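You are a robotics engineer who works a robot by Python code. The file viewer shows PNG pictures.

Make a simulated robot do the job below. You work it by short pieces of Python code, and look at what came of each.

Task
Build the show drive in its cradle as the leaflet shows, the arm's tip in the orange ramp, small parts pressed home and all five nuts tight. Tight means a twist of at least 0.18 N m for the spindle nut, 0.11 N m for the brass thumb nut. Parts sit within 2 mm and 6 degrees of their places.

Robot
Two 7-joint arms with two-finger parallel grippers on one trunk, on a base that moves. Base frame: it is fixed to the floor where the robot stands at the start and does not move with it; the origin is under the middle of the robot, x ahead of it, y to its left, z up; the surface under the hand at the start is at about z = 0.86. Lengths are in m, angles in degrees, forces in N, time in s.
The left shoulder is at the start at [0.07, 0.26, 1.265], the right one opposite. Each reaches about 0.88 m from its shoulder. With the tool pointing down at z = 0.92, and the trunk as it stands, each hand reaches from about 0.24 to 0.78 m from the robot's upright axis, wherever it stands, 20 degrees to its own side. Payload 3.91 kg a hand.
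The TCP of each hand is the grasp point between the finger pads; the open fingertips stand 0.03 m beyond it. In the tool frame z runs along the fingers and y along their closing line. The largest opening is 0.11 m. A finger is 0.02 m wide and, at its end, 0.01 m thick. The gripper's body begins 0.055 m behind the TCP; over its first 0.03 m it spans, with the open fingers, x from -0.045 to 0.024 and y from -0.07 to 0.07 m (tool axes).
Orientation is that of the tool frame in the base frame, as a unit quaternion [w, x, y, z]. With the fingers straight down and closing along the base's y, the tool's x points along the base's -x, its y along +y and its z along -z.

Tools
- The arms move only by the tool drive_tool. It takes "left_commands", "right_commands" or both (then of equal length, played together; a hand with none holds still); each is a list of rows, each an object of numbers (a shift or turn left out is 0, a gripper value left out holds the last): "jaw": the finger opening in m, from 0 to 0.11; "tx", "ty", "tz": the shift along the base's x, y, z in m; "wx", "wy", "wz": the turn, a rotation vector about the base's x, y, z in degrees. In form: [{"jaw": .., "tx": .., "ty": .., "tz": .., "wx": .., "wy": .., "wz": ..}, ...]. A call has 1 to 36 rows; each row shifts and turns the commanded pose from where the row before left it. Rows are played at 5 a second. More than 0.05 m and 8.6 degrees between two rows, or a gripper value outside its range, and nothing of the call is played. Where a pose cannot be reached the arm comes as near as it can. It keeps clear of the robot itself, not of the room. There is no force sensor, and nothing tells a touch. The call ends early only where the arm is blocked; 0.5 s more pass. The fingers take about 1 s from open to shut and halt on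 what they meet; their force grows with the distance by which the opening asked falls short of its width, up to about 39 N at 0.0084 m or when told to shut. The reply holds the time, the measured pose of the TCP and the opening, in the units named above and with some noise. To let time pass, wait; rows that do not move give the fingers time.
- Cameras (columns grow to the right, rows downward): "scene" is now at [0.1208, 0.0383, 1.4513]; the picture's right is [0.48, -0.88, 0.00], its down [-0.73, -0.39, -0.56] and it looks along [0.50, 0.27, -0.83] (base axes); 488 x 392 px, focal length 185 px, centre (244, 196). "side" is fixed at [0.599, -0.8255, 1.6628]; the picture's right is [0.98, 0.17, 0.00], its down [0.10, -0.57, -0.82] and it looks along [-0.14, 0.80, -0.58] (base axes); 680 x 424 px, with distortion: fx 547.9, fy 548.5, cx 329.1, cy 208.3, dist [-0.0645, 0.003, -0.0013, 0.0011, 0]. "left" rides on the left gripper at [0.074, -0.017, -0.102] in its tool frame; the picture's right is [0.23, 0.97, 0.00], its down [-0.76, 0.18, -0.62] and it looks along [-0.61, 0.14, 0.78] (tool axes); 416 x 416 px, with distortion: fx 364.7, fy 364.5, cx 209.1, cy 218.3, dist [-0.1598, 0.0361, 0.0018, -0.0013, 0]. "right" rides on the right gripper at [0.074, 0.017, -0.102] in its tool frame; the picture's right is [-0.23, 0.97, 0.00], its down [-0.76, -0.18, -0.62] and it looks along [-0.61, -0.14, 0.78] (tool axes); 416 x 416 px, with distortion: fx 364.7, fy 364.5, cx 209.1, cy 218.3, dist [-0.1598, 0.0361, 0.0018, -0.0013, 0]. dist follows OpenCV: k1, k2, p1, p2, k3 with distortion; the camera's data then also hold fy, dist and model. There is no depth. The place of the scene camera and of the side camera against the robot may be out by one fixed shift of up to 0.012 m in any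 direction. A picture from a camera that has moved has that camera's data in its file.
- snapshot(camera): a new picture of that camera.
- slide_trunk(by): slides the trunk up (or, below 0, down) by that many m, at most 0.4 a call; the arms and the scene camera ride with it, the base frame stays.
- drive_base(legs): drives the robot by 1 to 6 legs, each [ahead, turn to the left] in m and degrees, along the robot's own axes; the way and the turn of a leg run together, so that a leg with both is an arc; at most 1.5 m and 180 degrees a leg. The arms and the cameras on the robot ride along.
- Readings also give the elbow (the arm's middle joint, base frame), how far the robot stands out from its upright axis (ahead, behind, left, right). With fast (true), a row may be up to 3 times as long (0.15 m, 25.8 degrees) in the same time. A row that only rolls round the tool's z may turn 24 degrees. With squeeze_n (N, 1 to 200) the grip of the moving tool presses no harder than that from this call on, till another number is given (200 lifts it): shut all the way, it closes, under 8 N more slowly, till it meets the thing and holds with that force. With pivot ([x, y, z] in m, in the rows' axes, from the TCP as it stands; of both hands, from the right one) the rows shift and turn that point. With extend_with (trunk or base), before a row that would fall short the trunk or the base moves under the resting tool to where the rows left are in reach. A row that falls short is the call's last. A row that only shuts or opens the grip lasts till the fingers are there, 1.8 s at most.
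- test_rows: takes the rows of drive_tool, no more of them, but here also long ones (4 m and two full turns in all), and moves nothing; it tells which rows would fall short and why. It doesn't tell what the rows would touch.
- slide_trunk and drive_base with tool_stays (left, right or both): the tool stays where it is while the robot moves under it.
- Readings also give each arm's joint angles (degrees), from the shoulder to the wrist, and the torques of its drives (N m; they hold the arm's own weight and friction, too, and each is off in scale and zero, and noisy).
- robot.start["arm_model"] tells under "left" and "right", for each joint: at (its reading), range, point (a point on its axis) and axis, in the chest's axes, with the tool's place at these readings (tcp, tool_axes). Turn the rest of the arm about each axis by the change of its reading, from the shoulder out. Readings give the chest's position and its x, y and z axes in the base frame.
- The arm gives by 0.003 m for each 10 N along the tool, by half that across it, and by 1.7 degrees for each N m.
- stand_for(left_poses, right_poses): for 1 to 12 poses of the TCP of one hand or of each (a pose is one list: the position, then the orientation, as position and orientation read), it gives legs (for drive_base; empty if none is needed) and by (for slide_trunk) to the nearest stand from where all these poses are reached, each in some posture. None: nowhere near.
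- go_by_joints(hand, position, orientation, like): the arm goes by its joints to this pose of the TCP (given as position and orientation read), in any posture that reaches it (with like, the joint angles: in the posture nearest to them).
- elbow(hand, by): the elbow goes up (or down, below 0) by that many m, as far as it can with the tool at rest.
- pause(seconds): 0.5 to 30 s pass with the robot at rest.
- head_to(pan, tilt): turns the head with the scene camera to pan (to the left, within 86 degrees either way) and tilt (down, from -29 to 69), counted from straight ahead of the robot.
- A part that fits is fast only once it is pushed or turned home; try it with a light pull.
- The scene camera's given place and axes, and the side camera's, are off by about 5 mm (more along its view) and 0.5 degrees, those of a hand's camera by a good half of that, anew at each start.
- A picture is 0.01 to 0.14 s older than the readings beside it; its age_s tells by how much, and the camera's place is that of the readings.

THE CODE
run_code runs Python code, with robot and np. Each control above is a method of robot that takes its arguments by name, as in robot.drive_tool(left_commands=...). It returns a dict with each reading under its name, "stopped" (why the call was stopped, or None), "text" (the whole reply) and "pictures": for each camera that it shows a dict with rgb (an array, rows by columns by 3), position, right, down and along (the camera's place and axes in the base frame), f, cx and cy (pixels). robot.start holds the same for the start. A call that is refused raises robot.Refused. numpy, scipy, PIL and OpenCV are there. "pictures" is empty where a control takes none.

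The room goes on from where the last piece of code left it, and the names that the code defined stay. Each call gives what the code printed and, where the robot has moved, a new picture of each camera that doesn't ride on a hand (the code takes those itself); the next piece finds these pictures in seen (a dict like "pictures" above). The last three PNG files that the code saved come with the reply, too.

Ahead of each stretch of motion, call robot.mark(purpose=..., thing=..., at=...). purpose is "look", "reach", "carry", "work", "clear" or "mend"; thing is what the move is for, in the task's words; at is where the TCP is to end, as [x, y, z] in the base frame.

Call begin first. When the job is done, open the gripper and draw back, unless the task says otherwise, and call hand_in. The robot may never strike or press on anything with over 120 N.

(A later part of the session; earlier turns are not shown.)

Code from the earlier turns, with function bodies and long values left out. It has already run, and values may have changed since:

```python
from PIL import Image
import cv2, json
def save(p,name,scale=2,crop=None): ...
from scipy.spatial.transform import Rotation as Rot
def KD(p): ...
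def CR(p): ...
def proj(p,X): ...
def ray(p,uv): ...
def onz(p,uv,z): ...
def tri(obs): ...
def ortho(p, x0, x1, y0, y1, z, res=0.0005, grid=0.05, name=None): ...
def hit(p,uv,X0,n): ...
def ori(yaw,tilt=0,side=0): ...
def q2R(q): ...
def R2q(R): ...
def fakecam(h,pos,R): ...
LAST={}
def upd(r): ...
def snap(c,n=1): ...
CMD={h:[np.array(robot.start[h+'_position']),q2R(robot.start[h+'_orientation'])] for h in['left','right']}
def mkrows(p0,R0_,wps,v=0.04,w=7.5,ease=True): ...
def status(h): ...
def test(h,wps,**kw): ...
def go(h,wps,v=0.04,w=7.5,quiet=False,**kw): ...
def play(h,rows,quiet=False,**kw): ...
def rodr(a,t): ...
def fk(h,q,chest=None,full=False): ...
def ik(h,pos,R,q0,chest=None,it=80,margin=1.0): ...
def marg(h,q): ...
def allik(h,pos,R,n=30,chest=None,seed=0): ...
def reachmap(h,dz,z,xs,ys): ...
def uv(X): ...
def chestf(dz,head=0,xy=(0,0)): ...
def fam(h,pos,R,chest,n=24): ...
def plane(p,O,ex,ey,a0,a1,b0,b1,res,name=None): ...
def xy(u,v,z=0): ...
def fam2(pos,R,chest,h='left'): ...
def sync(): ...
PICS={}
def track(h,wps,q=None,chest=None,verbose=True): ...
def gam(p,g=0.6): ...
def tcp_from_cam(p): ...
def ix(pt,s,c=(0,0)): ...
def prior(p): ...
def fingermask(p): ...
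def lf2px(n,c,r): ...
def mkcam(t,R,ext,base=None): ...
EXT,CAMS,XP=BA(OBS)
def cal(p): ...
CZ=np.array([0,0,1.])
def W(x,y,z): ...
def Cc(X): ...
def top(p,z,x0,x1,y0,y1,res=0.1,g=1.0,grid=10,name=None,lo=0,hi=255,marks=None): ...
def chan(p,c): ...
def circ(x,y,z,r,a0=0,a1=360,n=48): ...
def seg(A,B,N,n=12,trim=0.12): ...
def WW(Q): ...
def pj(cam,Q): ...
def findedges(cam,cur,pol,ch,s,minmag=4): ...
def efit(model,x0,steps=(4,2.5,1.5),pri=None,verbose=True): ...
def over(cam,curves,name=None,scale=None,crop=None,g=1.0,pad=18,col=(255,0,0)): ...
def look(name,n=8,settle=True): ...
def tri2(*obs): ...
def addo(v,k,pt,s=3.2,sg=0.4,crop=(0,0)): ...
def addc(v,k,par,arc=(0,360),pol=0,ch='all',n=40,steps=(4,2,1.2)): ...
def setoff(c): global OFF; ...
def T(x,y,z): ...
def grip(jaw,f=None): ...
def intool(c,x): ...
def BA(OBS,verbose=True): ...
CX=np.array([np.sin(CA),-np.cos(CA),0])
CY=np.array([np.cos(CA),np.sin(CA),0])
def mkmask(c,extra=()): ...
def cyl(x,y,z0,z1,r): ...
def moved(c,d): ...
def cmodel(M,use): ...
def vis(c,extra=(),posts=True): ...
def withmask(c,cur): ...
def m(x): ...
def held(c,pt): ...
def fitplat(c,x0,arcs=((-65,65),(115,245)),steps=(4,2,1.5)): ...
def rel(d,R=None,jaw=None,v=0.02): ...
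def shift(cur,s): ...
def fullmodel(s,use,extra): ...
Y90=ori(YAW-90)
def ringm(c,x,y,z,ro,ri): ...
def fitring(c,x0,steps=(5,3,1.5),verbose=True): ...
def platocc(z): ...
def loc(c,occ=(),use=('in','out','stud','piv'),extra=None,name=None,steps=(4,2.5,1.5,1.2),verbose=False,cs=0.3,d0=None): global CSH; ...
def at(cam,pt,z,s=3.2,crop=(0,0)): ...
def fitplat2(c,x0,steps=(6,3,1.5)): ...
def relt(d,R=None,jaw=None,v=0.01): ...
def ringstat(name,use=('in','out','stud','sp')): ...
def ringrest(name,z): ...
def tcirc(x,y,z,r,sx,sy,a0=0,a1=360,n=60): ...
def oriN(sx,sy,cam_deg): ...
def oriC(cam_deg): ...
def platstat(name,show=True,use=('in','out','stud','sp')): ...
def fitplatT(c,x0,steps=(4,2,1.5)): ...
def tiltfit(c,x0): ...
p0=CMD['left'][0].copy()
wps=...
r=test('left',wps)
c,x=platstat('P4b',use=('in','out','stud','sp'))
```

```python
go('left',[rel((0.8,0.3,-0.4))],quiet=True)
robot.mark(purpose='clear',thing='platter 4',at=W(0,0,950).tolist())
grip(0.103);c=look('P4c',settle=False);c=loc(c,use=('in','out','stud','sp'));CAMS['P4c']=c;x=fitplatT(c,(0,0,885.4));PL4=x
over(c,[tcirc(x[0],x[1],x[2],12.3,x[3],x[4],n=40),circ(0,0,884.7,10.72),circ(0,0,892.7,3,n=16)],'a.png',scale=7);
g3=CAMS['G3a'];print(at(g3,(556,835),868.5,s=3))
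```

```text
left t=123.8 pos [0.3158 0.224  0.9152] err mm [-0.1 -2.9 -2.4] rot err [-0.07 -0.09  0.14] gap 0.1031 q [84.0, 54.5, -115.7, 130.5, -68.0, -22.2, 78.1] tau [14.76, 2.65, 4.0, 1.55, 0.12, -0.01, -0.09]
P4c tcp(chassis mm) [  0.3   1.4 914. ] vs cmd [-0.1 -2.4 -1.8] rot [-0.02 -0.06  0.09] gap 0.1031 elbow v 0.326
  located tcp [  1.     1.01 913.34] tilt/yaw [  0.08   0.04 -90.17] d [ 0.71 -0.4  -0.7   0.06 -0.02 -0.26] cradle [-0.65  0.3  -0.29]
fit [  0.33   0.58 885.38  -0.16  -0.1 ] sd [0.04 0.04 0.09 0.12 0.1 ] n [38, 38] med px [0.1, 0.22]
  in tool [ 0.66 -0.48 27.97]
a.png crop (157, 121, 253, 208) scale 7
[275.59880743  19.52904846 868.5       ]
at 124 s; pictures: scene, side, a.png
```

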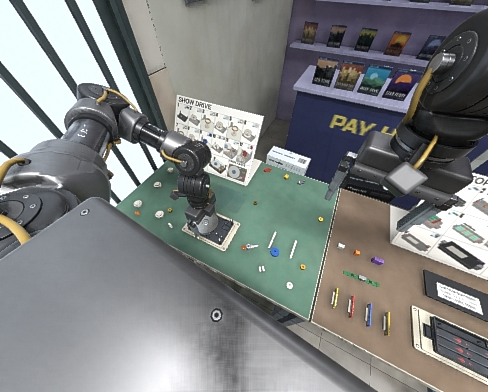

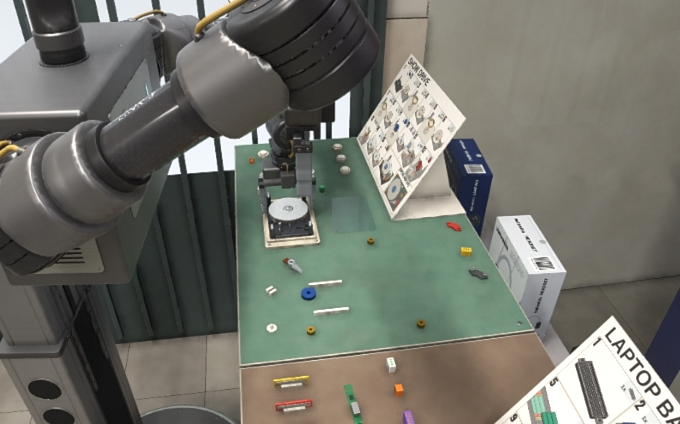

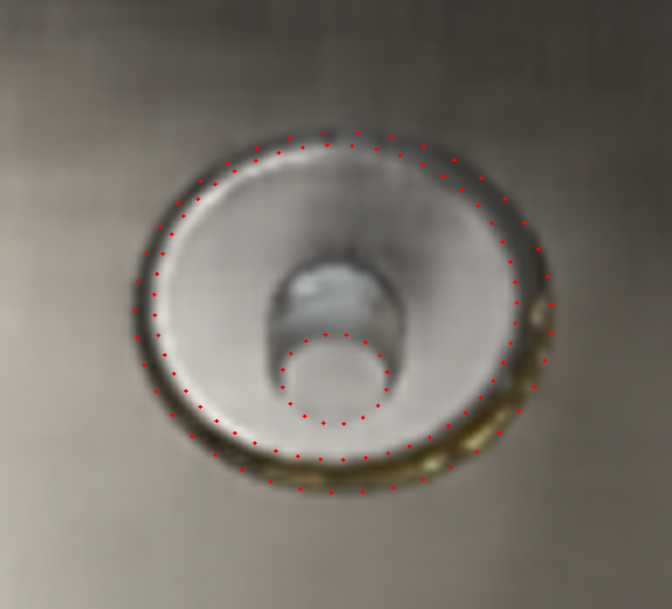

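```python
OFF=np.array([-1.0,-3.0,-1.8])*1e-3
robot.mark(purpose='reach',thing='spindle nut',at=W(276,19,890).tolist())
wps=[(T(1,1,932),None,None,0.025),(T(12,2,955),None),(T(120,10,955),None,0.048),(T(265,19,935),None),(T(276,19,912),None,None,0.025)]
track('left',wps);r=test('left',wps+[(T(276,19,888),None)])
if 'every row' in r['text']:
    go('left',wps,squeeze_n=200);c=look('N1a');mkmask(c);save(gam(c,0.8),'l.png',3,(0,0,416,310))
```

```text
[0.373 0.111 0.936] True [  87.   55. -115.  133.  -70.  -19.   80.] max elbow v 0.33
[0.374 0.1   0.959] True [  90.   54. -114.  135.  -73.  -16.   85.] max elbow v 0.322
[ 0.381 -0.008  0.959] True [  90.   33. -112.  133.  -74.  -15.  103.] max elbow v 0.301
[ 0.389 -0.153  0.939] True [  86.    9. -109.  116.  -74.  -12.  111.] max elbow v 0.184
[ 0.389 -0.164  0.916] True [  84.    8. -110.  112.  -73.  -14.  109.] max elbow v 0.044
every row is in reach
left t=126.5 pos [ 0.4207 -0.0316  0.9124] err mm [-0.3 -3.2 -3.2] rot err [ 0.12 -0.23  0.14] gap 0.048 q [84.8, 6.4, -113.2, 112.0, -69.7, -13.8, 109.9] tau [20.24, 1.35, 4.99, 0.65, 0.14, -0.09, -0.07]
N1a tcp(chassis mm) [275.8  19.8 911.2] vs cmd [-0.3 -2.6 -2.6] rot [ 0.03 -0.35  0.11] gap 0.048 elbow v 0.034
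at 127 s; pictures: scene, side, l.png
```

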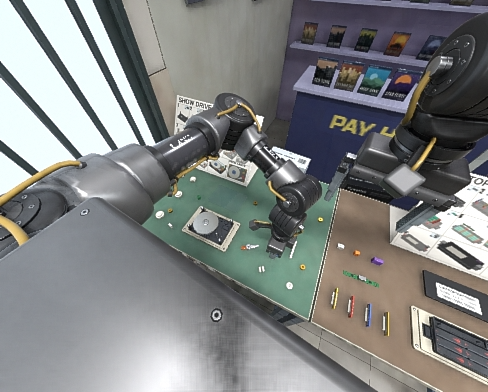

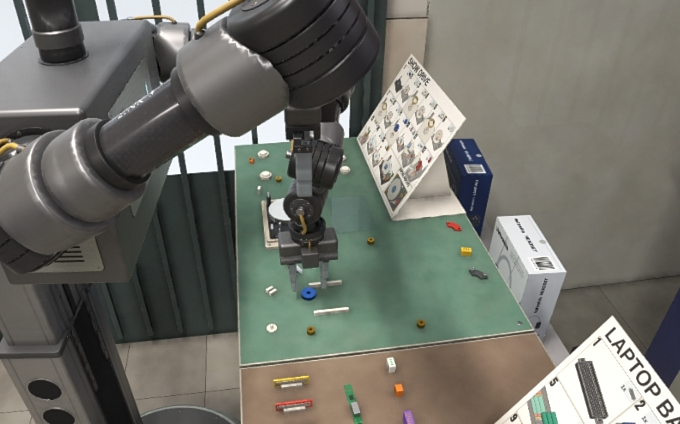

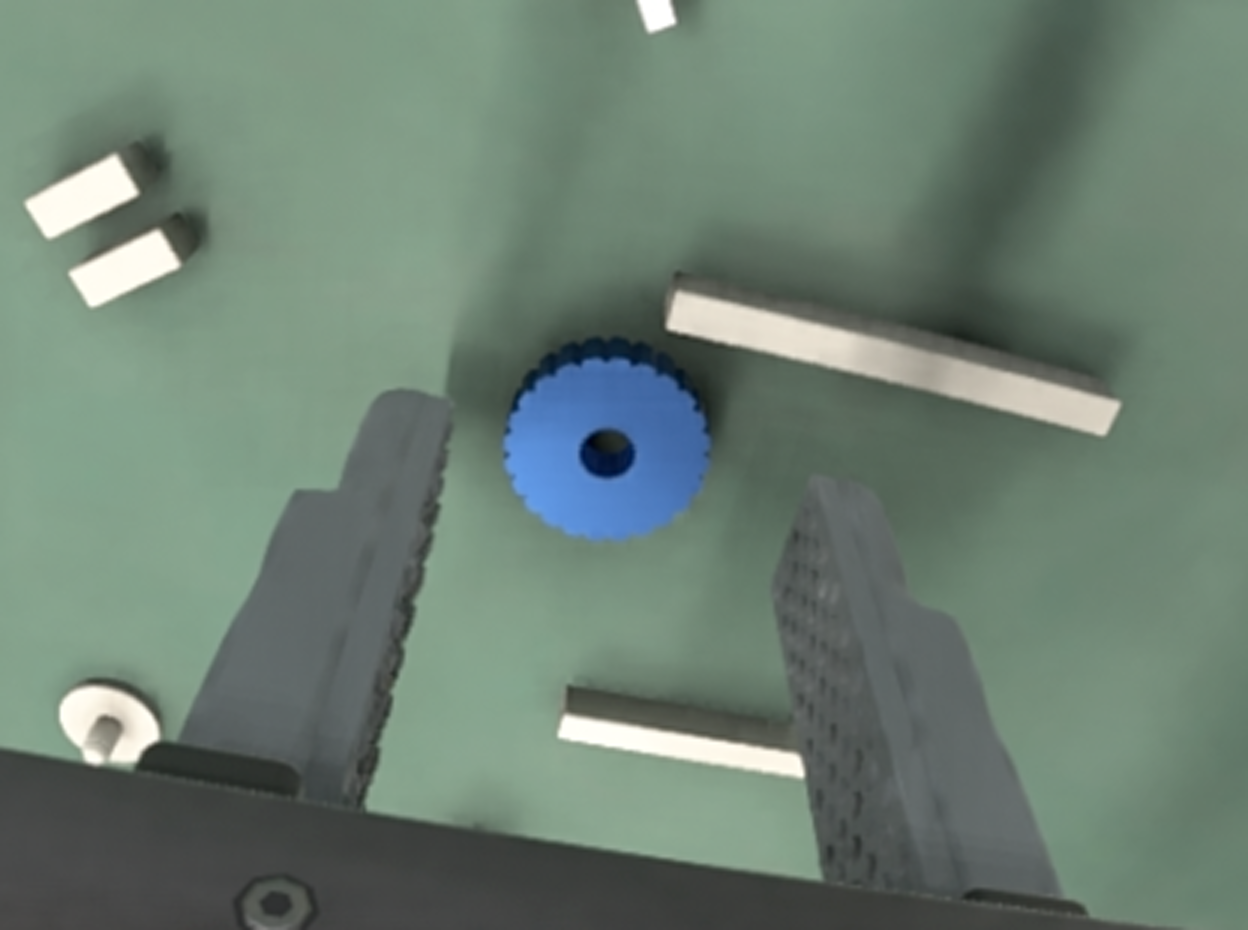

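```python
ZT=858.3
print(tri2((c,(607,453),3),(g3,(556,834),3)))
def nutm(c,x,zb):
    return [(c,circ(x[0],x[1],x[2],x[3],n=40),1,'br' if 0 else 'b'),(c,circ(x[0],x[1],x[2],x[4],n=120),-1,'br'),(c,circ(x[0],x[1],zb,x[3],-50,50,n=12),1,'br')]
g=at(c,(607,453),868.3,s=3)
x=efit(lambda x:nutm(c,x,ZT),[g[0],g[1],868.3,4.0,15.7],steps=(2,1.5));print(intool(c,x))
over(c,[circ(*x[:4]),circ(*x[:3],x[4],n=90),circ(x[0],x[1],ZT,x[3]),circ(x[0],x[1],ZT,x[4]+0.3,100,260)],'a.png',pad=8);
```

```text
(array([276.4,  18.2, 867.2]), [array([ 0.1, -0.5]), array([0.3, 0.2])])
fit [277.15  18.25 866.52   4.18  15.41] sd [0.06 0.02 0.12 0.02 0.02] n [40, 120, 12] med px [0.09, 0.29, 0.19]
[-1.27 -1.83 44.64]
a.png crop (159, 103, 243, 187) scale 11.905
at 127 s; pictures: a.png
```

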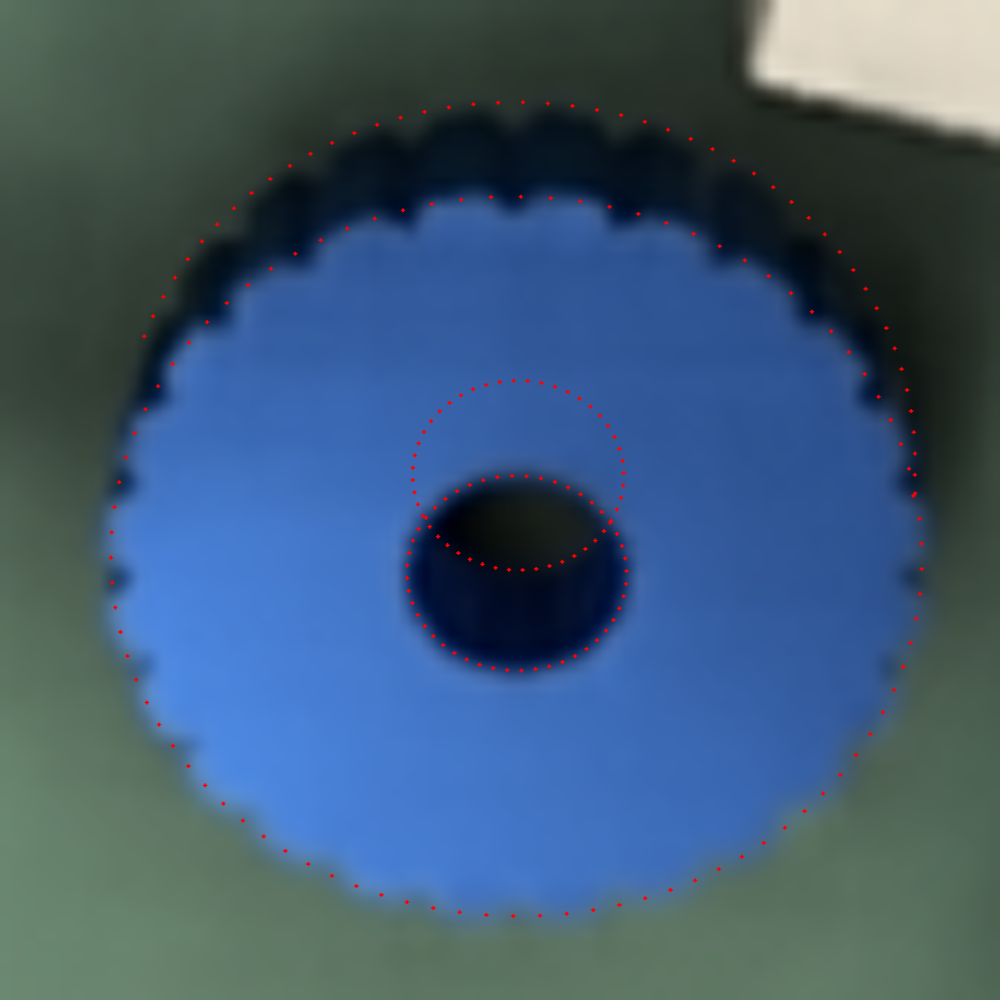

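```python
NB=x.copy()
go('left',[relt(intool(c,x)-[0,0,23.2],jaw=0.043)]);c=look('N1b');mkmask(c)
def fitblue(c,x0,steps=(5,2.5,1.5)):
    c=dict(c);mkmask(c)
    x=efit(lambda x:[(c,circ(x[0],x[1],x[2],4.18,n=40),1,'b'),(c,circ(x[0],x[1],x[2],15.41,n=120),-1,'br')],x0,steps=steps);print('  in tool',intool(c,x));return x
x=fitblue(c,NB[:3]);x2=efit(lambda x:nutm(c,x,ZT),list(x)+[4.18,15.41],steps=(2,1.5))
```

```text
left t=128.0 pos [ 0.4188 -0.0324  0.8917] err mm [-0.8 -2.2 -2.5] rot err [ 0.12 -0.23  0.14] gap 0.0434 q [82.2, 6.0, -114.4, 109.7, -68.6, -15.9, 108.0] tau [20.18, 0.68, 5.08, 0.95, 0.13, -0.08, -0.06]
N1b tcp(chassis mm) [277.2  16.4 890.3] vs cmd [-1.8 -3.2 -2.1] rot [ 0.   -0.34  0.09] gap 0.0434 elbow v 0.032
fit [276.7   17.15 866.84] sd [0.08 0.03 0.14] n [40, 120] med px [0.09, 0.29]
  in tool [ 0.51  0.64 23.47]
fit [276.77  17.17 866.72   4.19  15.43] sd [0.05 0.02 0.09 0.02 0.02] n [40, 120, 11] med px [0.09, 0.3, 0.19]
at 128 s; pictures: scene, side
```

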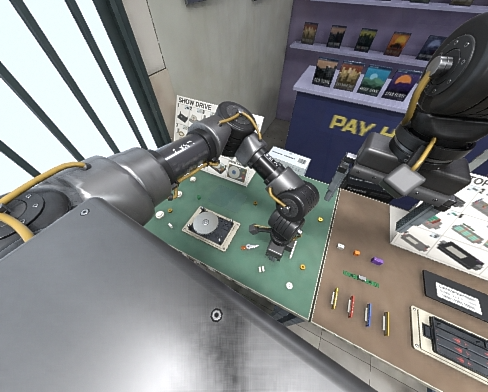

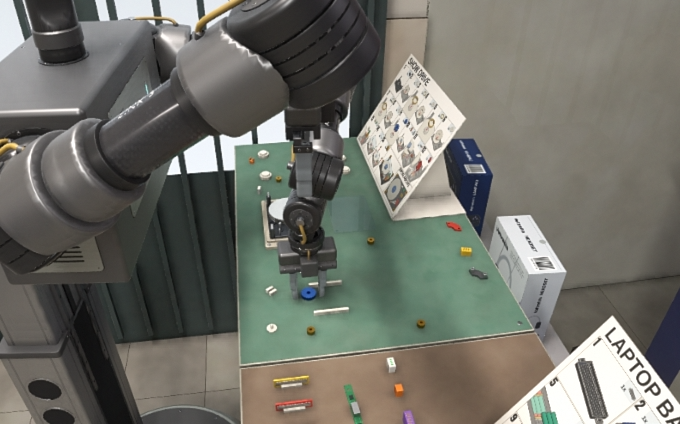

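```python
grip(0.02,15);NT=np.array([0.5,0,23.5])
robot.mark(purpose='carry',thing='spindle nut',at=W(0,0,920).tolist())
p0=CMD['left'][0].copy();OFF=np.array([-1.0,-3.0,-1.8])*1e-3
R1=oriC(258)
wps=[(p0+[0,0,0.02],None,None,0.02),(T(240,16,950),oriC(188)),(T(10,0,953),R1),(T(0,0,944),None),(T(0,0.5,928),None,None,0.01)]
track('left',wps);r=test('left',wps)
if 'every row' in r['text']:
    go('left',wps,w=8.4);c=look('N1c');h=held(c,NT)
    c=loc(c,[cyl(h[0],h[1],h[2]-8,h[2],15.7)],use=('in','out','stud','piv'),name='a.png');x=fitblue(c,held(c,NT))
```

```text
left t=129.6 pos [ 0.4194 -0.0337  0.8918] err mm [-0.2 -3.5 -2.4] rot err [ 0.05 -0.32  0.14] gap 0.0294 q [82.3, 6.0, -114.4, 109.6, -68.6, -15.8, 108.0] tau [21.19, 1.27, 5.18, 1.05, 0.01, 0.05, -0.03]
[ 0.387 -0.165  0.914] True [  85.    7. -113.  112.  -70.  -13.  110.] max elbow v 0.037
[ 0.386 -0.128  0.954] True [  89.   13. -111.  121.  -72.  -11.  120.] max elbow v 0.076
[0.372 0.102 0.957] True [  91.   54. -117.  135.  -71.  -17.  162.] max elbow v 0.322
[0.372 0.112 0.948] True [  90.   56. -117.  134.  -70.  -18.  159.] max elbow v 0.331
[0.373 0.112 0.932] True [  88.   55. -117.  132.  -68.  -20.  157.] max elbow v 0.329
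every row is in reach
left t=133.1 pos [0.3144 0.2253 0.9289] err mm [-1.4 -2.1 -2.7] rot err [ 0.35 -0.09  0.04] gap 0.0294 q [90.1, 53.5, -121.6, 132.5, -65.9, -20.9, 158.1] tau [14.67, 2.04, 3.77, 1.16, 0.18, -0.1, -0.11]
N1c tcp(chassis mm) [ -0.6   0.7 927.4] vs cmd [-0.9 -2.4 -2.4] rot [ 0.34 -0.09 -0.01] gap 0.0294 elbow v 0.323
  located tcp [ -0.26   0.62 927.15] tilt/yaw [  0.33   0.1  -12.28] d [ 0.3  -0.13 -0.25  0.    0.13 -0.27] cradle [-0.65  0.21 -0.28]
a.png crop (0, 0, 416, 300) scale 3
fit [ -0.51   0.54 903.22] sd [0.03 0.11 0.18] n [40, 72] med px [0.21, 0.29]
  in tool [ 0.13  0.08 23.93]
at 134 s; pictures: scene, side, a.png
```

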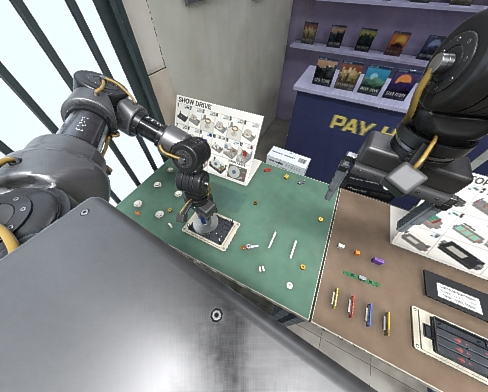

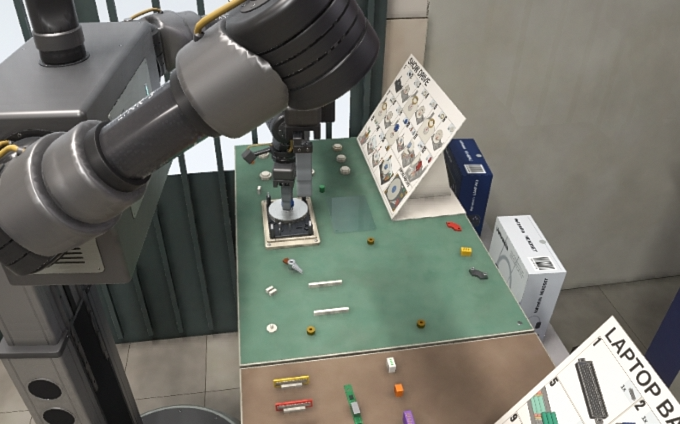

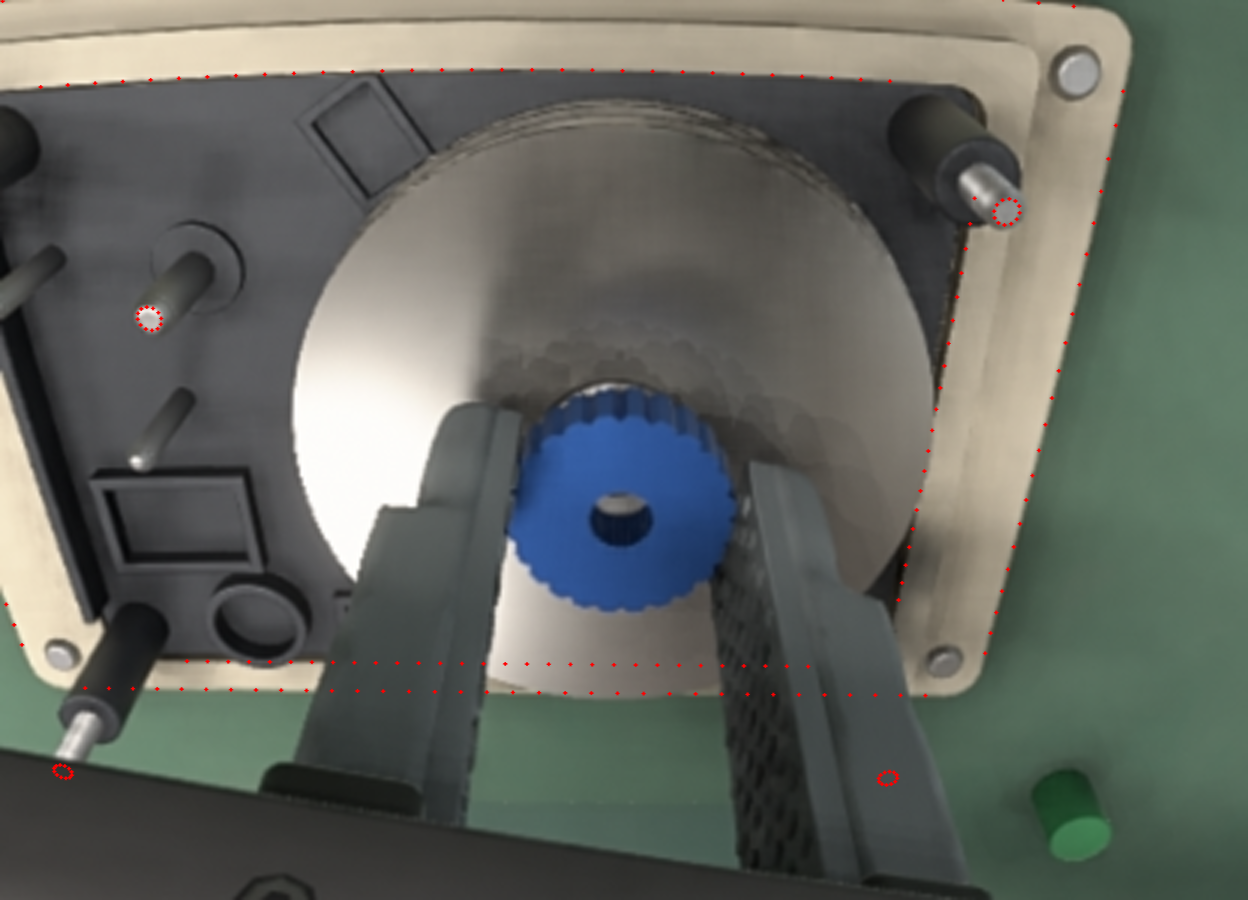

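```python
NT=np.array([0.3,0.05,23.7])
def nutstat(name,img=None):
    c=look(name);h=held(c,NT)
    c=loc(c,[cyl(h[0],h[1],h[2]-8,h[2],15.7),cyl(0,0,880,885.4,47.5)],use=('in','out','stud','piv'),name=img);CAMS[name]=c;x=fitblue(c,held(c,NT));print('  tau',LAST['left_joint torques'],'j7',LAST['left_joint angles'][6]);return c,x
go('left',[rel((0.4,-0.3,-1.0)),rel((0.4,-0.3,-6.0),v=0.002)]);c,x=nutstat('N1d')
over(c,[circ(*x,4.18),circ(0,0,892.7,3,n=16)],'a.png',pad=40,scale=8);
```

```text
left t=134.5 pos [0.3147 0.2241 0.9243] err mm [-1.  -2.9 -1.3] rot err [ 0.35 -0.09  0.04] gap 0.0293 q [89.2, 53.2, -121.6, 131.9, -65.4, -21.5, 157.6] tau [13.87, 2.04, 3.8, 0.89, 0.28, -0.06, -0.13]
N1d tcp(chassis mm) [  0.8   0.5 922.4] vs cmd [-0.6 -3.3 -1.4] rot [ 0.33 -0.14 -0.03] gap 0.0293 elbow v 0.319
  located tcp [  0.21   0.31 922.33] tilt/yaw [  0.42   0.01 -12.15] d [-0.6  -0.18 -0.05  0.08  0.06 -0.12] cradle [-0.78 -0.07 -0.11]
fit [ -0.05   0.16 898.61] sd [0.02 0.11 0.18] n [40, 70] med px [0.15, 0.25]
  in tool [ 0.25  0.06 23.73]
  tau [14.65, 1.43, 3.36, 1.13, 0.23, -0.02, -0.06] j7 157.6
a.png crop (156, 118, 256, 221) scale 8
at 135 s; pictures: scene, side, a.png
```

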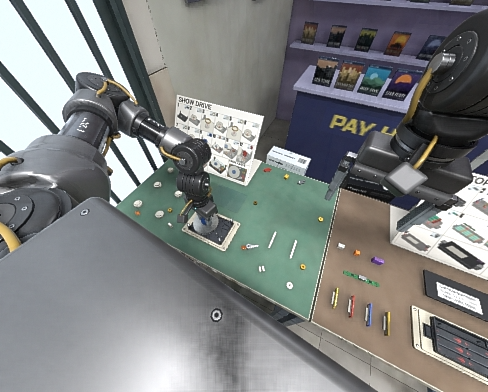

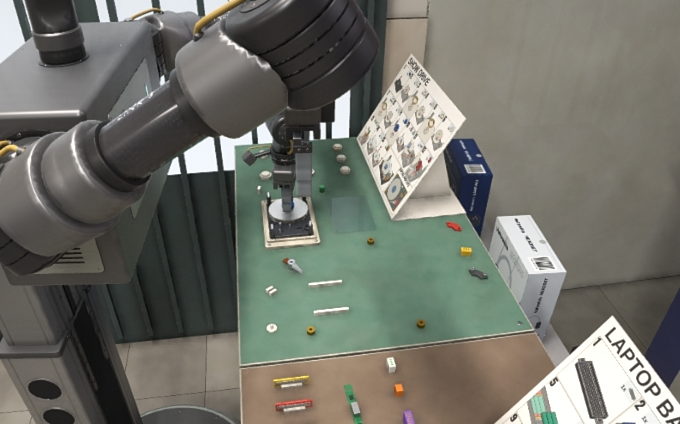

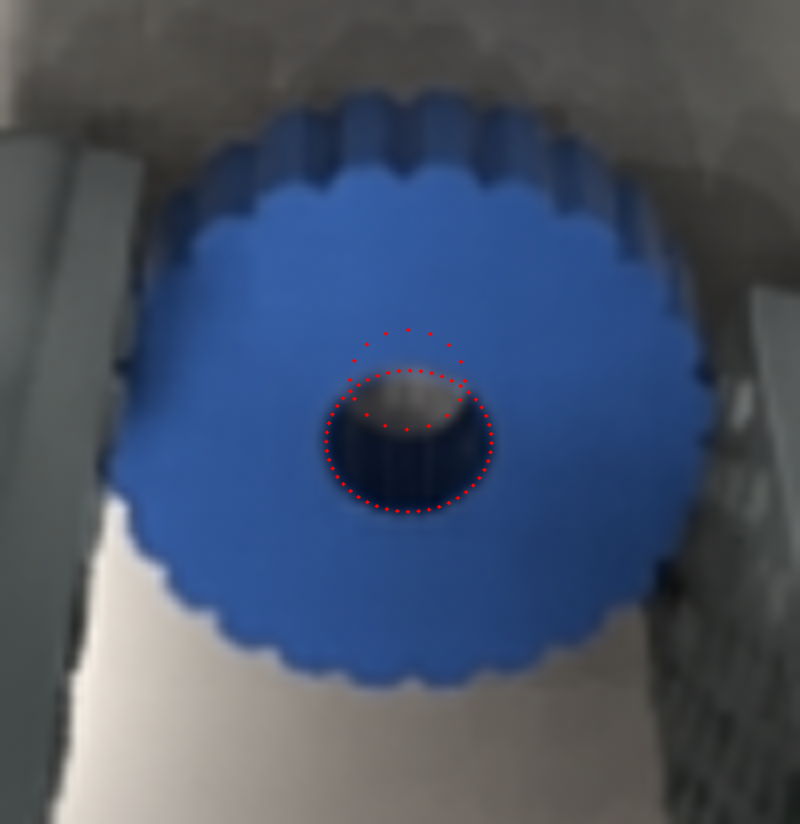

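```python
robot.mark(purpose='work',thing='spindle nut',at=W(0,0,917).tolist())
go('left',[rel((0,0,-2.5),v=0.0015)]);c,x=nutstat('N1e')
```

```text
left t=135.8 pos [0.3158 0.2229 0.9236] err mm [ 0.1 -4.1  0.5] rot err [-0.01  0.11 -0.08] gap 0.0294 q [89.1, 53.4, -121.5, 131.4, -65.2, -21.0, 156.9] tau [13.33, 1.73, 3.2, 0.93, 0.45, 0.02, -0.04]
N1e tcp(chassis mm) [  1.4   1.1 921.9] vs cmd [ 0.2 -3.7  0.6] rot [ 0.07  0.08 -0.14] gap 0.0293 elbow v 0.322
  located tcp [  0.17   0.52 921.61] tilt/yaw [  0.13   0.16 -12.27] d [-1.24 -0.58 -0.29  0.09  0.05 -0.13] cradle [-0.74 -0.03 -0.11]
fit [ -0.02   0.37 898.34] sd [0.03 0.12 0.2 ] n [40, 70] med px [0.2, 0.3]
  in tool [ 0.15  0.08 23.27]
  tau [13.41, 1.57, 2.89, 1.1, 0.37, 0.0, -0.04] j7 156.8
at 136 s; pictures: scene, side
```

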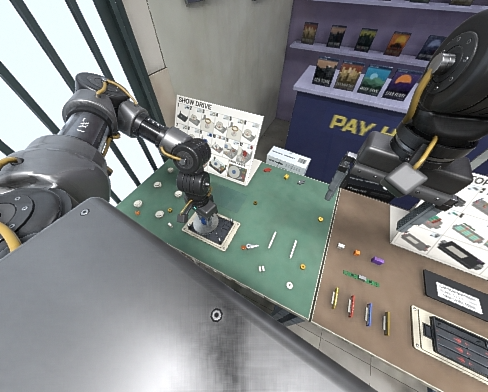

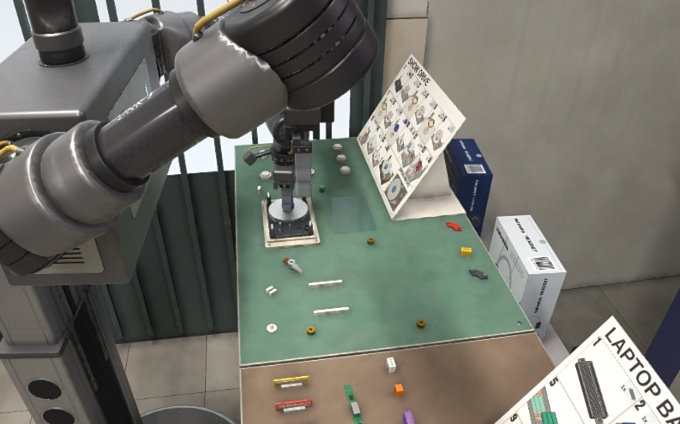

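```python
def camang():
    x=CMD['left'][1][:,0];return np.degrees(np.arctan2(x@CY,x@CX))%360
def turn(deg,dz=0,step=20,**kw):
    n=int(np.ceil(abs(deg)/step-1e-9));rows=[dict(wz=float(deg/n),tz=float(dz*1e-3/n)) for i in range(n)]
    return play('left',rows,**kw)
turn(-160,-0.5);print(camang());c,x=nutstat('N1f','a.png')
```

```text
left t=138.3 pos [0.3166 0.2244 0.9226] err mm [ 0.9 -2.6  0. ] rot err [ 0.03 -0.11 -0.01] gap 0.0283 q [88.9, 53.3, -122.4, 131.1, -64.1, -21.8, -3.7] tau [14.15, 1.67, 3.16, 1.17, 0.33, -0.02, -0.13]
98.00000000000004
N1f tcp(chassis mm) [ -0.    1.3 921.3] vs cmd [-0.1 -2.3  0.5] rot [ 0.06 -0.07 -0.16] gap 0.0283 elbow v 0.321
  located tcp [  0.42  -0.13 920.67] tilt/yaw [  -0.08    0.03 -172.47] d [ 0.45 -1.39 -0.62  0.03  0.06 -0.32] cradle [-0.67  0.29 -0.34]
a.png crop (0, 0, 416, 300) scale 3
fit [  0.44   0.03 897.98] sd [0.09 0.23 0.34] n [29, 37] med px [0.23, 0.28]
  in tool [ 0.14  0.07 22.7 ]
  tau [13.76, 1.26, 3.51, 0.85, 0.35, -0.17, -0.08] j7 -3.7
at 139 s; pictures: scene, side, a.png
```

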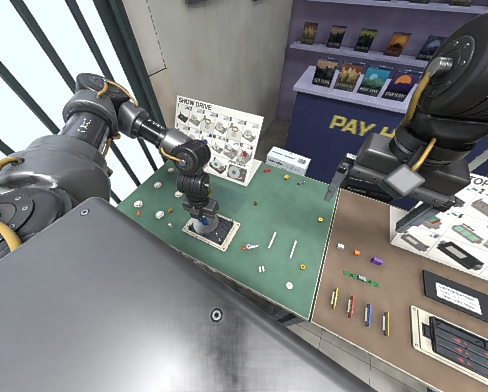

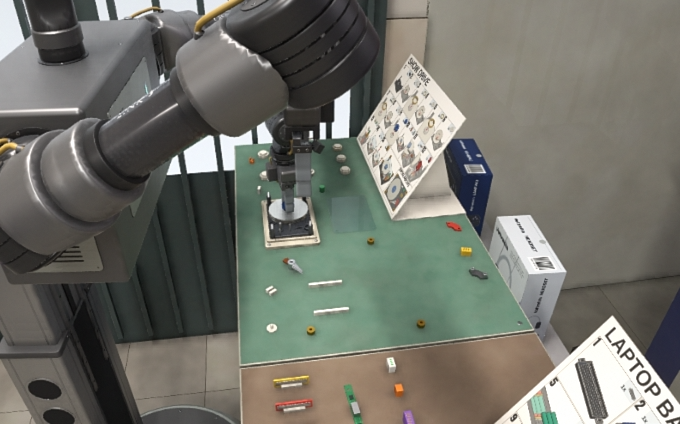

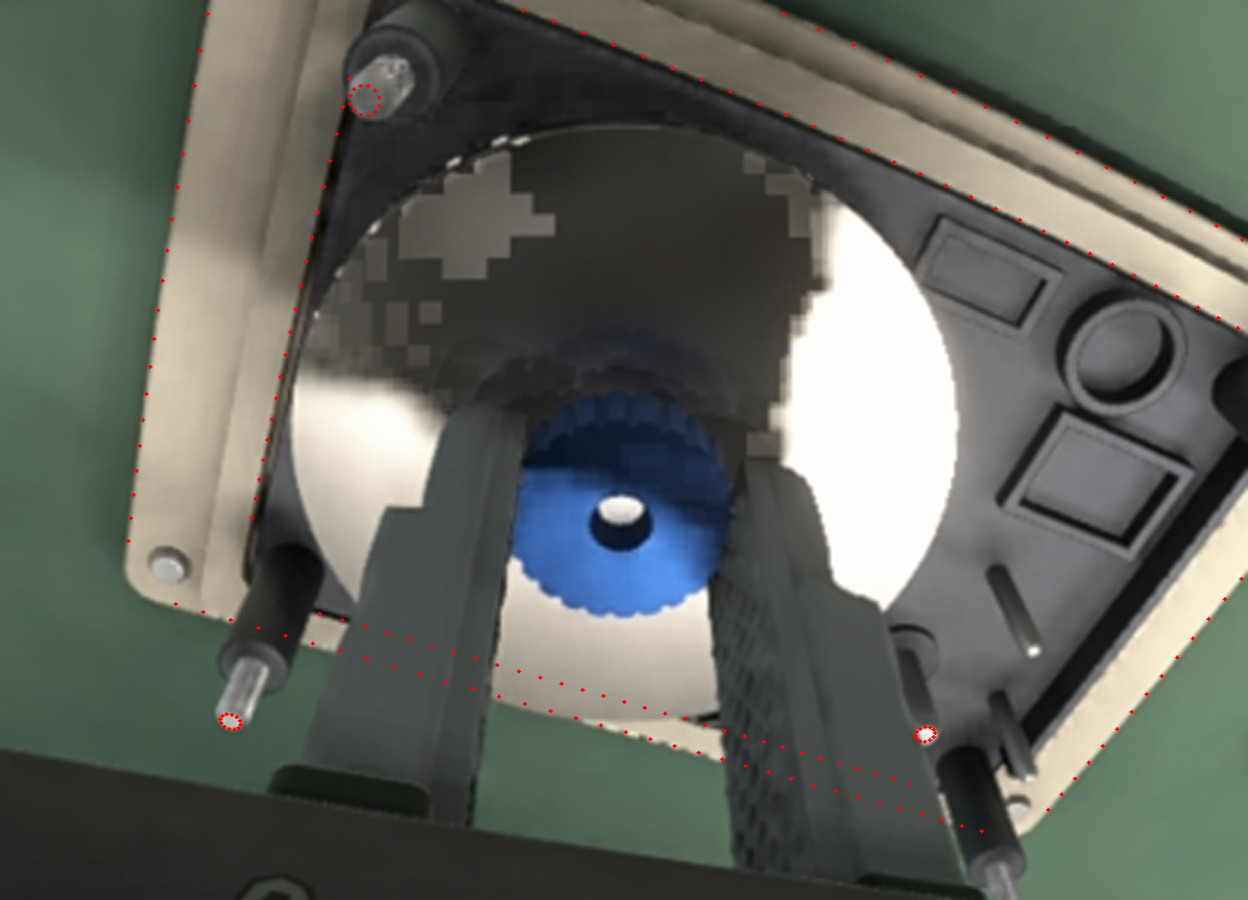

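```python
turn(-160,-0.6);print(camang());c,x=nutstat('N1g','a.png')
def nutz(c,z0):
    c=dict(c);mkmask(c)
    return efit(lambda x:[(c,circ(0,0,x[0],4.18,n=40),1,'b'),(c,circ(0,0,x[0],15.41,n=120),-1,'br')],[z0],steps=(4,2,1.5))[0]
for n in['N1d','N1e','N1f','N1g']: nutz(CAMS[n],897.5)
im=np.hstack([cv2.resize(gam(PICS[n],0.7)[150:200,182:232],None,fx=6,fy=6,interpolation=cv2.INTER_CUBIC) for n in['N1d','N1e','N1f','N1g']]);Image.fromarray(im).save('b.png')
```

```text
left t=141.0 pos [0.3167 0.2241 0.922 ] err mm [ 1.  -2.9  0. ] rot err [ 0.05 -0.11  0.17] gap 0.0283 q [90.2, 52.9, -123.8, 131.3, -63.4, -21.4, -163.2] tau [12.78, 0.76, 2.39, 2.13, 0.37, 0.45, -0.1]
298.00000000000006
N1g tcp(chassis mm) [  0.1   1.4 920.1] vs cmd [ 0.  -2.3 -0.1] rot [ 0.18 -0.13  0.13] gap 0.0283 elbow v 0.323
  located tcp [ -0.16   0.39 919.64] tilt/yaw [ 0.11 -0.06 27.99] d [-0.22 -1.02 -0.5  -0.05  0.13 -0.14] cradle [-0.7   0.03 -0.07]
a.png crop (0, 0, 416, 300) scale 3
fit [ -0.26   0.3  897.16] sd [0.09 0.1  0.2 ] n [39, 67] med px [0.29, 0.31]
  in tool [ 0.07  0.1  22.48]
  tau [12.85, 1.05, 2.92, 1.57, 0.51, 0.32, -0.09] j7 -163.1
fit [898.87] sd [0.03] n [40, 70] med px [0.15, 0.2]
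fit [898.93] sd [0.04] n [40, 70] med px [0.15, 0.3]
fit [897.98] sd [0.06] n [29, 37] med px [0.82, 0.46]
fit [897.77] sd [0.04] n [39, 66] med px [0.28, 0.32]
at 142 s; pictures: scene, side, a.png, b.png
```

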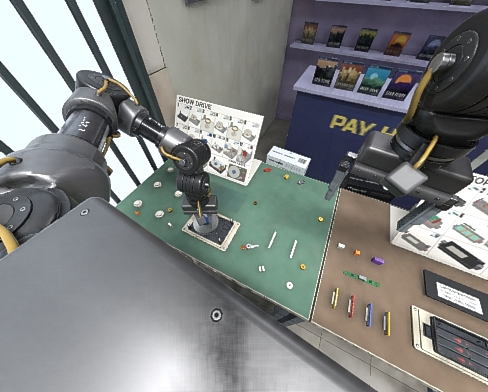

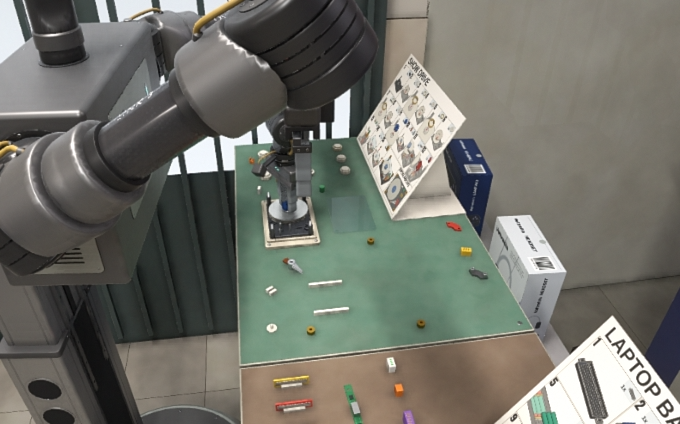

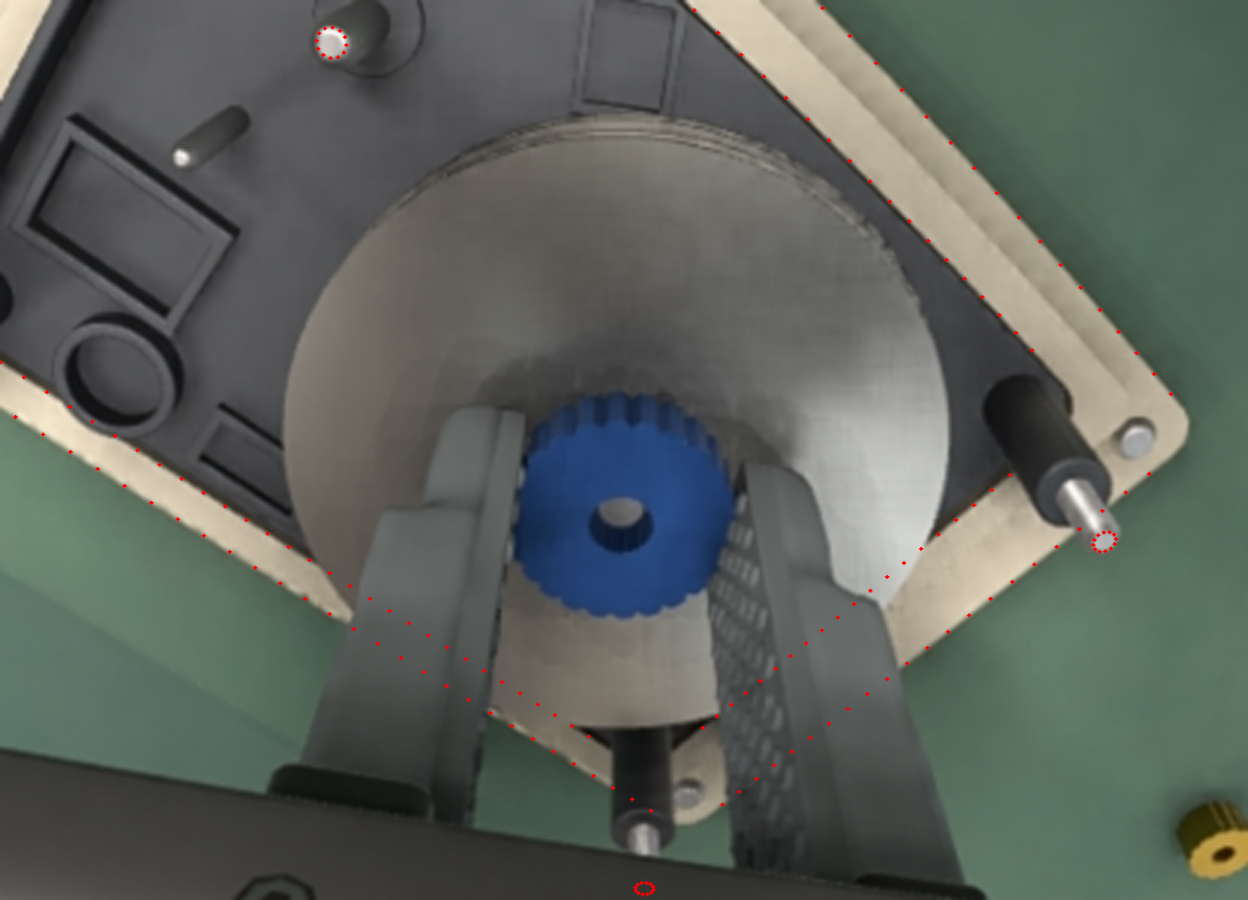

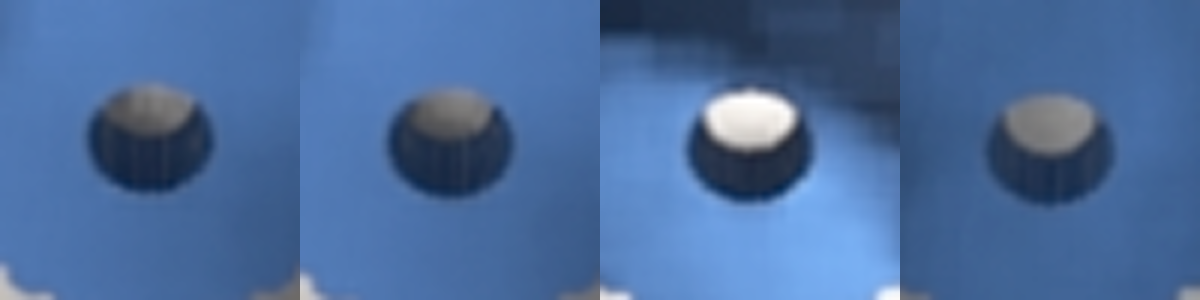

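```python
def rewind(deg,jaw,d=(0,0,0),**kw):
    n=int(np.ceil(abs(deg)/23.9));dd=(d[0]*CX+d[1]*CY+d[2]*CZ)*1e-3
    rows=[dict(jaw=float(jaw))]+[dict(wz=float(deg/n),tx=float(dd[0]/n),ty=float(dd[1]/n),tz=float(dd[2]/n)) for i in range(n)]
    return play('left',rows,**kw)
rewind(328,0.039,(0,0,0.8));print(camang());c,x=nutstat('N2a')
```

```text
left t=145.3 pos [0.3146 0.2244 0.921 ] err mm [-1.1 -2.6 -1.8] rot err [0.33 0.16 0.43] gap 0.0392 q [88.4, 53.1, -121.7, 131.2, -65.0, -21.8, 165.4] tau [15.74, 1.4, 4.17, 1.24, 0.04, 0.05, -0.03]
266.0
N2a tcp(chassis mm) [  0.5   0.4 919.3] vs cmd [-0.8 -3.  -1.7] rot [0.35 0.13 0.16] gap 0.0392 elbow v 0.319
  located tcp [  0.05  -0.08 918.55] tilt/yaw [ 0.36  0.23 -3.94] d [-0.43 -0.46 -0.75  0.03  0.07 -0.09] cradle [-0.69 -0.03 -0.09]
fit [ -0.04   0.19 897.44] sd [0.02 0.09 0.14] n [34, 119] med px [0.21, 0.27]
  in tool [-0.3  -0.04 21.11]
  tau [15.48, 1.97, 3.79, 1.48, 0.11, -0.01, -0.09] j7 165.2
at 146 s; pictures: scene, side
```

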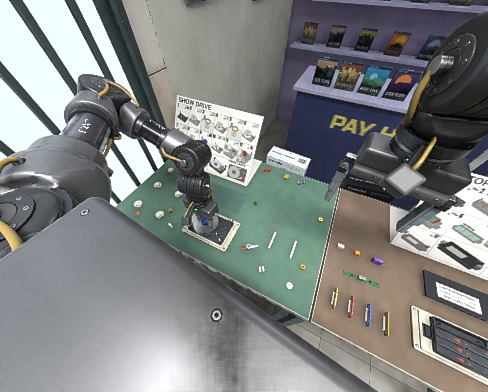

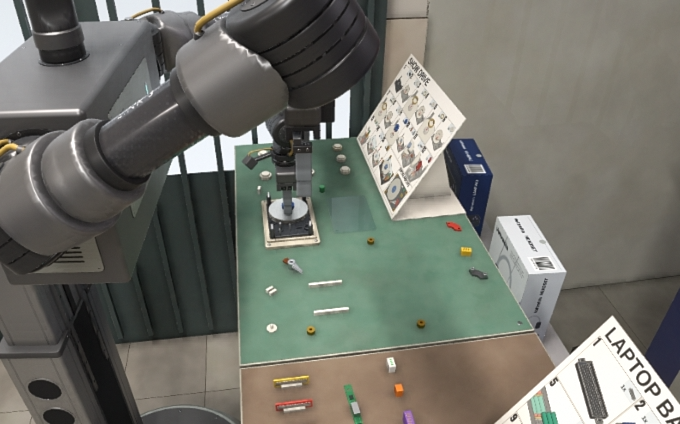

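```python
def tau7(n=4):
    v=[]
    for i in range(n):
        upd(robot.pause(seconds=0.5));v.append(LAST['left_joint torques'][6])
    return float(np.mean(v))
for k in range(2):
    rows=[dict(jaw=0.02)]+[dict(wz=-328/14,tz=-0.0011/14) for i in range(14)]
    play('left',rows,squeeze_n=8)
    if abs(LAST['left_joint torques'][6]+0.08)>0.12: print('torque rises');break
    rewind(328,0.039,(0,0,0.9),quiet=True);NT=np.array([0,0,22.+k]);c,x=nutstat('N%da'%(3+k));nutz(c,x[2])
```

```text
left t=149.9 pos [0.3152 0.2244 0.9196] err mm [-0.5 -2.6 -2.1] rot err [ 0.26 -0.01 -0.19] gap 0.0286 q [89.4, 52.9, -123.5, 131.0, -63.4, -21.8, -163.7] tau [13.82, 1.16, 3.49, 2.04, 0.25, 0.27, -0.01]
N3a tcp(chassis mm) [  0.8   0.4 918.7] vs cmd [-0.6 -3.3 -2.1] rot [ 0.21 -0.    0.15] gap 0.0394 elbow v 0.321
  located tcp [  0.28   0.1  918.74] tilt/yaw [ 0.19  0.12 -3.91] d [-0.56 -0.34  0.01 -0.01  0.11 -0.05] cradle [-0.69  0.14 -0.03]
fit [ -0.06   0.25 896.29] sd [0.02 0.08 0.13] n [35, 120] med px [0.3, 0.29]
  in tool [-0.14  0.27 22.44]
  tau [15.15, 2.25, 3.94, 1.48, 0.09, 0.0, -0.08] j7 165.0
fit [896.68] sd [0.04] n [32, 120] med px [0.21, 0.22]
left t=158.9 pos [0.3156 0.2252 0.9192] err mm [-0.1 -1.8 -2.3] rot err [ 0.15 -0.06 -0.09] gap 0.0286 q [89.1, 53.0, -123.4, 130.8, -63.2, -22.0, -164.1] tau [13.98, 1.2, 3.39, 2.36, 0.51, 0.83, -0.15]
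N4a tcp(chassis mm) [  0.6   0.1 918.9] vs cmd [-1.1 -3.2 -1.7] rot [ 0.05 -0.02  0.16] gap 0.0396 elbow v 0.321
  located tcp [  0.68   0.2  919.06] tilt/yaw [ 0.09  0.14 -3.89] d [ 0.12  0.15  0.21  0.05  0.16 -0.06] cradle [-0.59  0.3  -0.05]
fit [ -0.06   0.2  895.28] sd [0.02 0.08 0.13] n [35, 120] med px [0.2, 0.21]
  in tool [ 0.    0.69 23.78]
  tau [15.4, 2.24, 3.83, 1.52, 0.09, -0.01, -0.13] j7 164.8
fit [895.59] sd [0.04] n [36, 120] med px [0.25, 0.2]
at 163 s; pictures: scene, side
```

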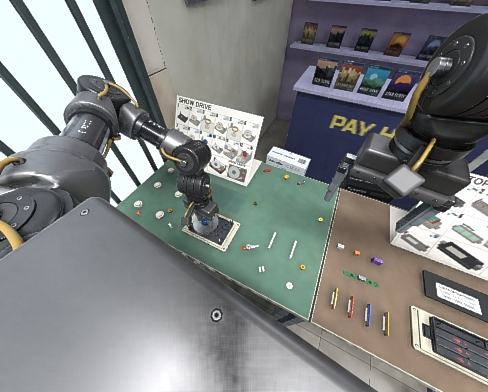

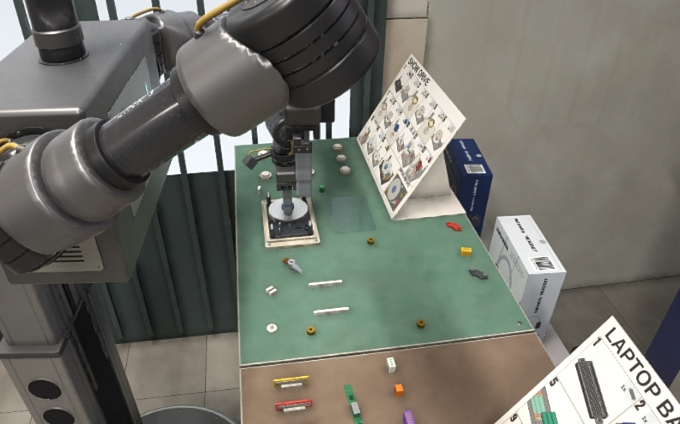

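```python
def twist():
    R=q2R(LAST['left_orientation']);return Rot.from_matrix(R@CMD['left'][1].T).as_rotvec(degrees=True)[2]
rows=[dict(jaw=0.02)]+[dict(wz=-328/14,tz=-0.0011/14) for i in range(14)]
play('left',rows,squeeze_n=8)
if abs(LAST['left_joint torques'][6]+0.08)<0.13:
    rewind(328,0.039,(-0.4,0,0.5),quiet=True);NT=np.array([0,0,24.]);c,x=nutstat('N5a');nutz(c,x[2])
    print('free',tau7(3))
```

```text
left t=167.4 pos [0.3153 0.2245 0.9192] err mm [-0.4 -2.5 -2.1] rot err [ 0.06  0.15 -0.09] gap 0.0287 q [89.0, 53.4, -122.2, 131.1, -64.3, -21.3, -163.6] tau [13.85, 1.76, 3.68, 2.07, 0.38, 0.46, -0.09]
N5a tcp(chassis mm) [  0.3   0.5 917.3] vs cmd [-0.7 -3.2 -2.7] rot [0.23 0.01 0.13] gap 0.0394 elbow v 0.319
  located tcp [  0.07  -0.2  916.94] tilt/yaw [ 0.26  0.21 -3.57] d [-0.22 -0.66 -0.35  0.04  0.19  0.3 ] cradle [-0.42  0.13  0.31]
fit [ -0.04   0.16 894.11] sd [0.02 0.08 0.14] n [40, 120] med px [0.31, 0.28]
  in tool [-0.4  -0.   22.83]
  tau [15.02, 1.74, 3.86, 1.45, 0.1, -0.01, -0.11] j7 164.9
fit [894.38] sd [0.04] n [40, 120] med px [0.3, 0.2]
free -0.08333333333333333
at 173 s; pictures: scene, side
```

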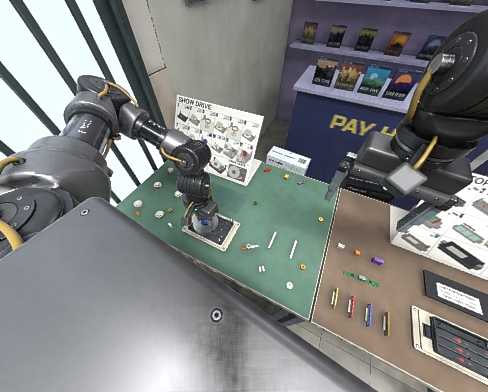

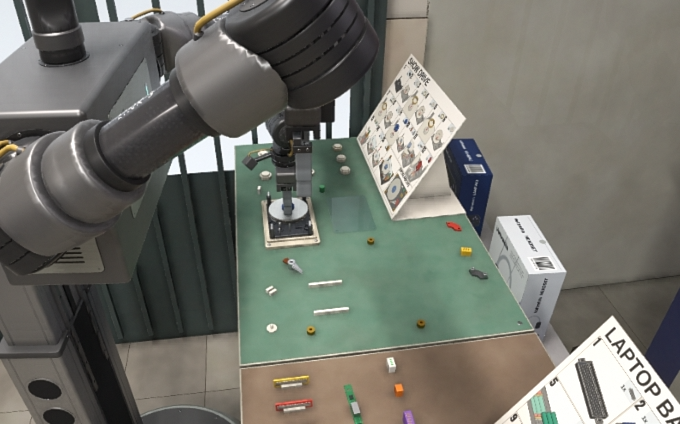

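```python
rows=[dict(jaw=0.02)]+[dict(wz=-22,tz=-0.00005) for i in range(5)]
play('left',rows,squeeze_n=8);tot=110
while tot<=290:
    t7=LAST['left_joint torques'][6]+0.08
    print('turned',tot,'t7',round(t7,2),'gap',LAST['left_finger_gap'],'lag',round(twist(),2))
    if abs(t7)>0.12: break
    turn(-40,-0.1,quiet=True);tot+=40
print(tot,tau7(3)+0.08);status('left')
```

```text
left t=176.0 pos [0.3156 0.2248 0.9193] err mm [ 0.  -2.5 -2.2] rot err [ 0.16 -0.01  0.07] gap 0.0285 q [88.4, 53.4, -121.9, 130.9, -64.4, -21.8, 54.3] tau [15.34, 2.1, 4.1, 1.48, 0.04, -0.2, -0.01]
turned 110 t7 0.07 gap 0.0285 lag 0.07
turned 150 t7 0.06 gap 0.0286 lag 0.06
turned 190 t7 -0.05 gap 0.0286 lag 0.2
turned 230 t7 -0.14 gap 0.0299 lag 0.22
230 -0.01999999999999999
left t=180.3 pos [0.3158 0.2246 0.917 ] err mm [ 0.2 -2.7 -4.2] rot err [-0.22  0.07  0.22] gap 0.0299 q [89.4, 53.1, -123.1, 131.1, -63.7, -21.5, -65.3] tau [14.64, 1.46, 3.57, 2.17, 0.37, 0.42, -0.11]
at 180 s; pictures: scene, side
```

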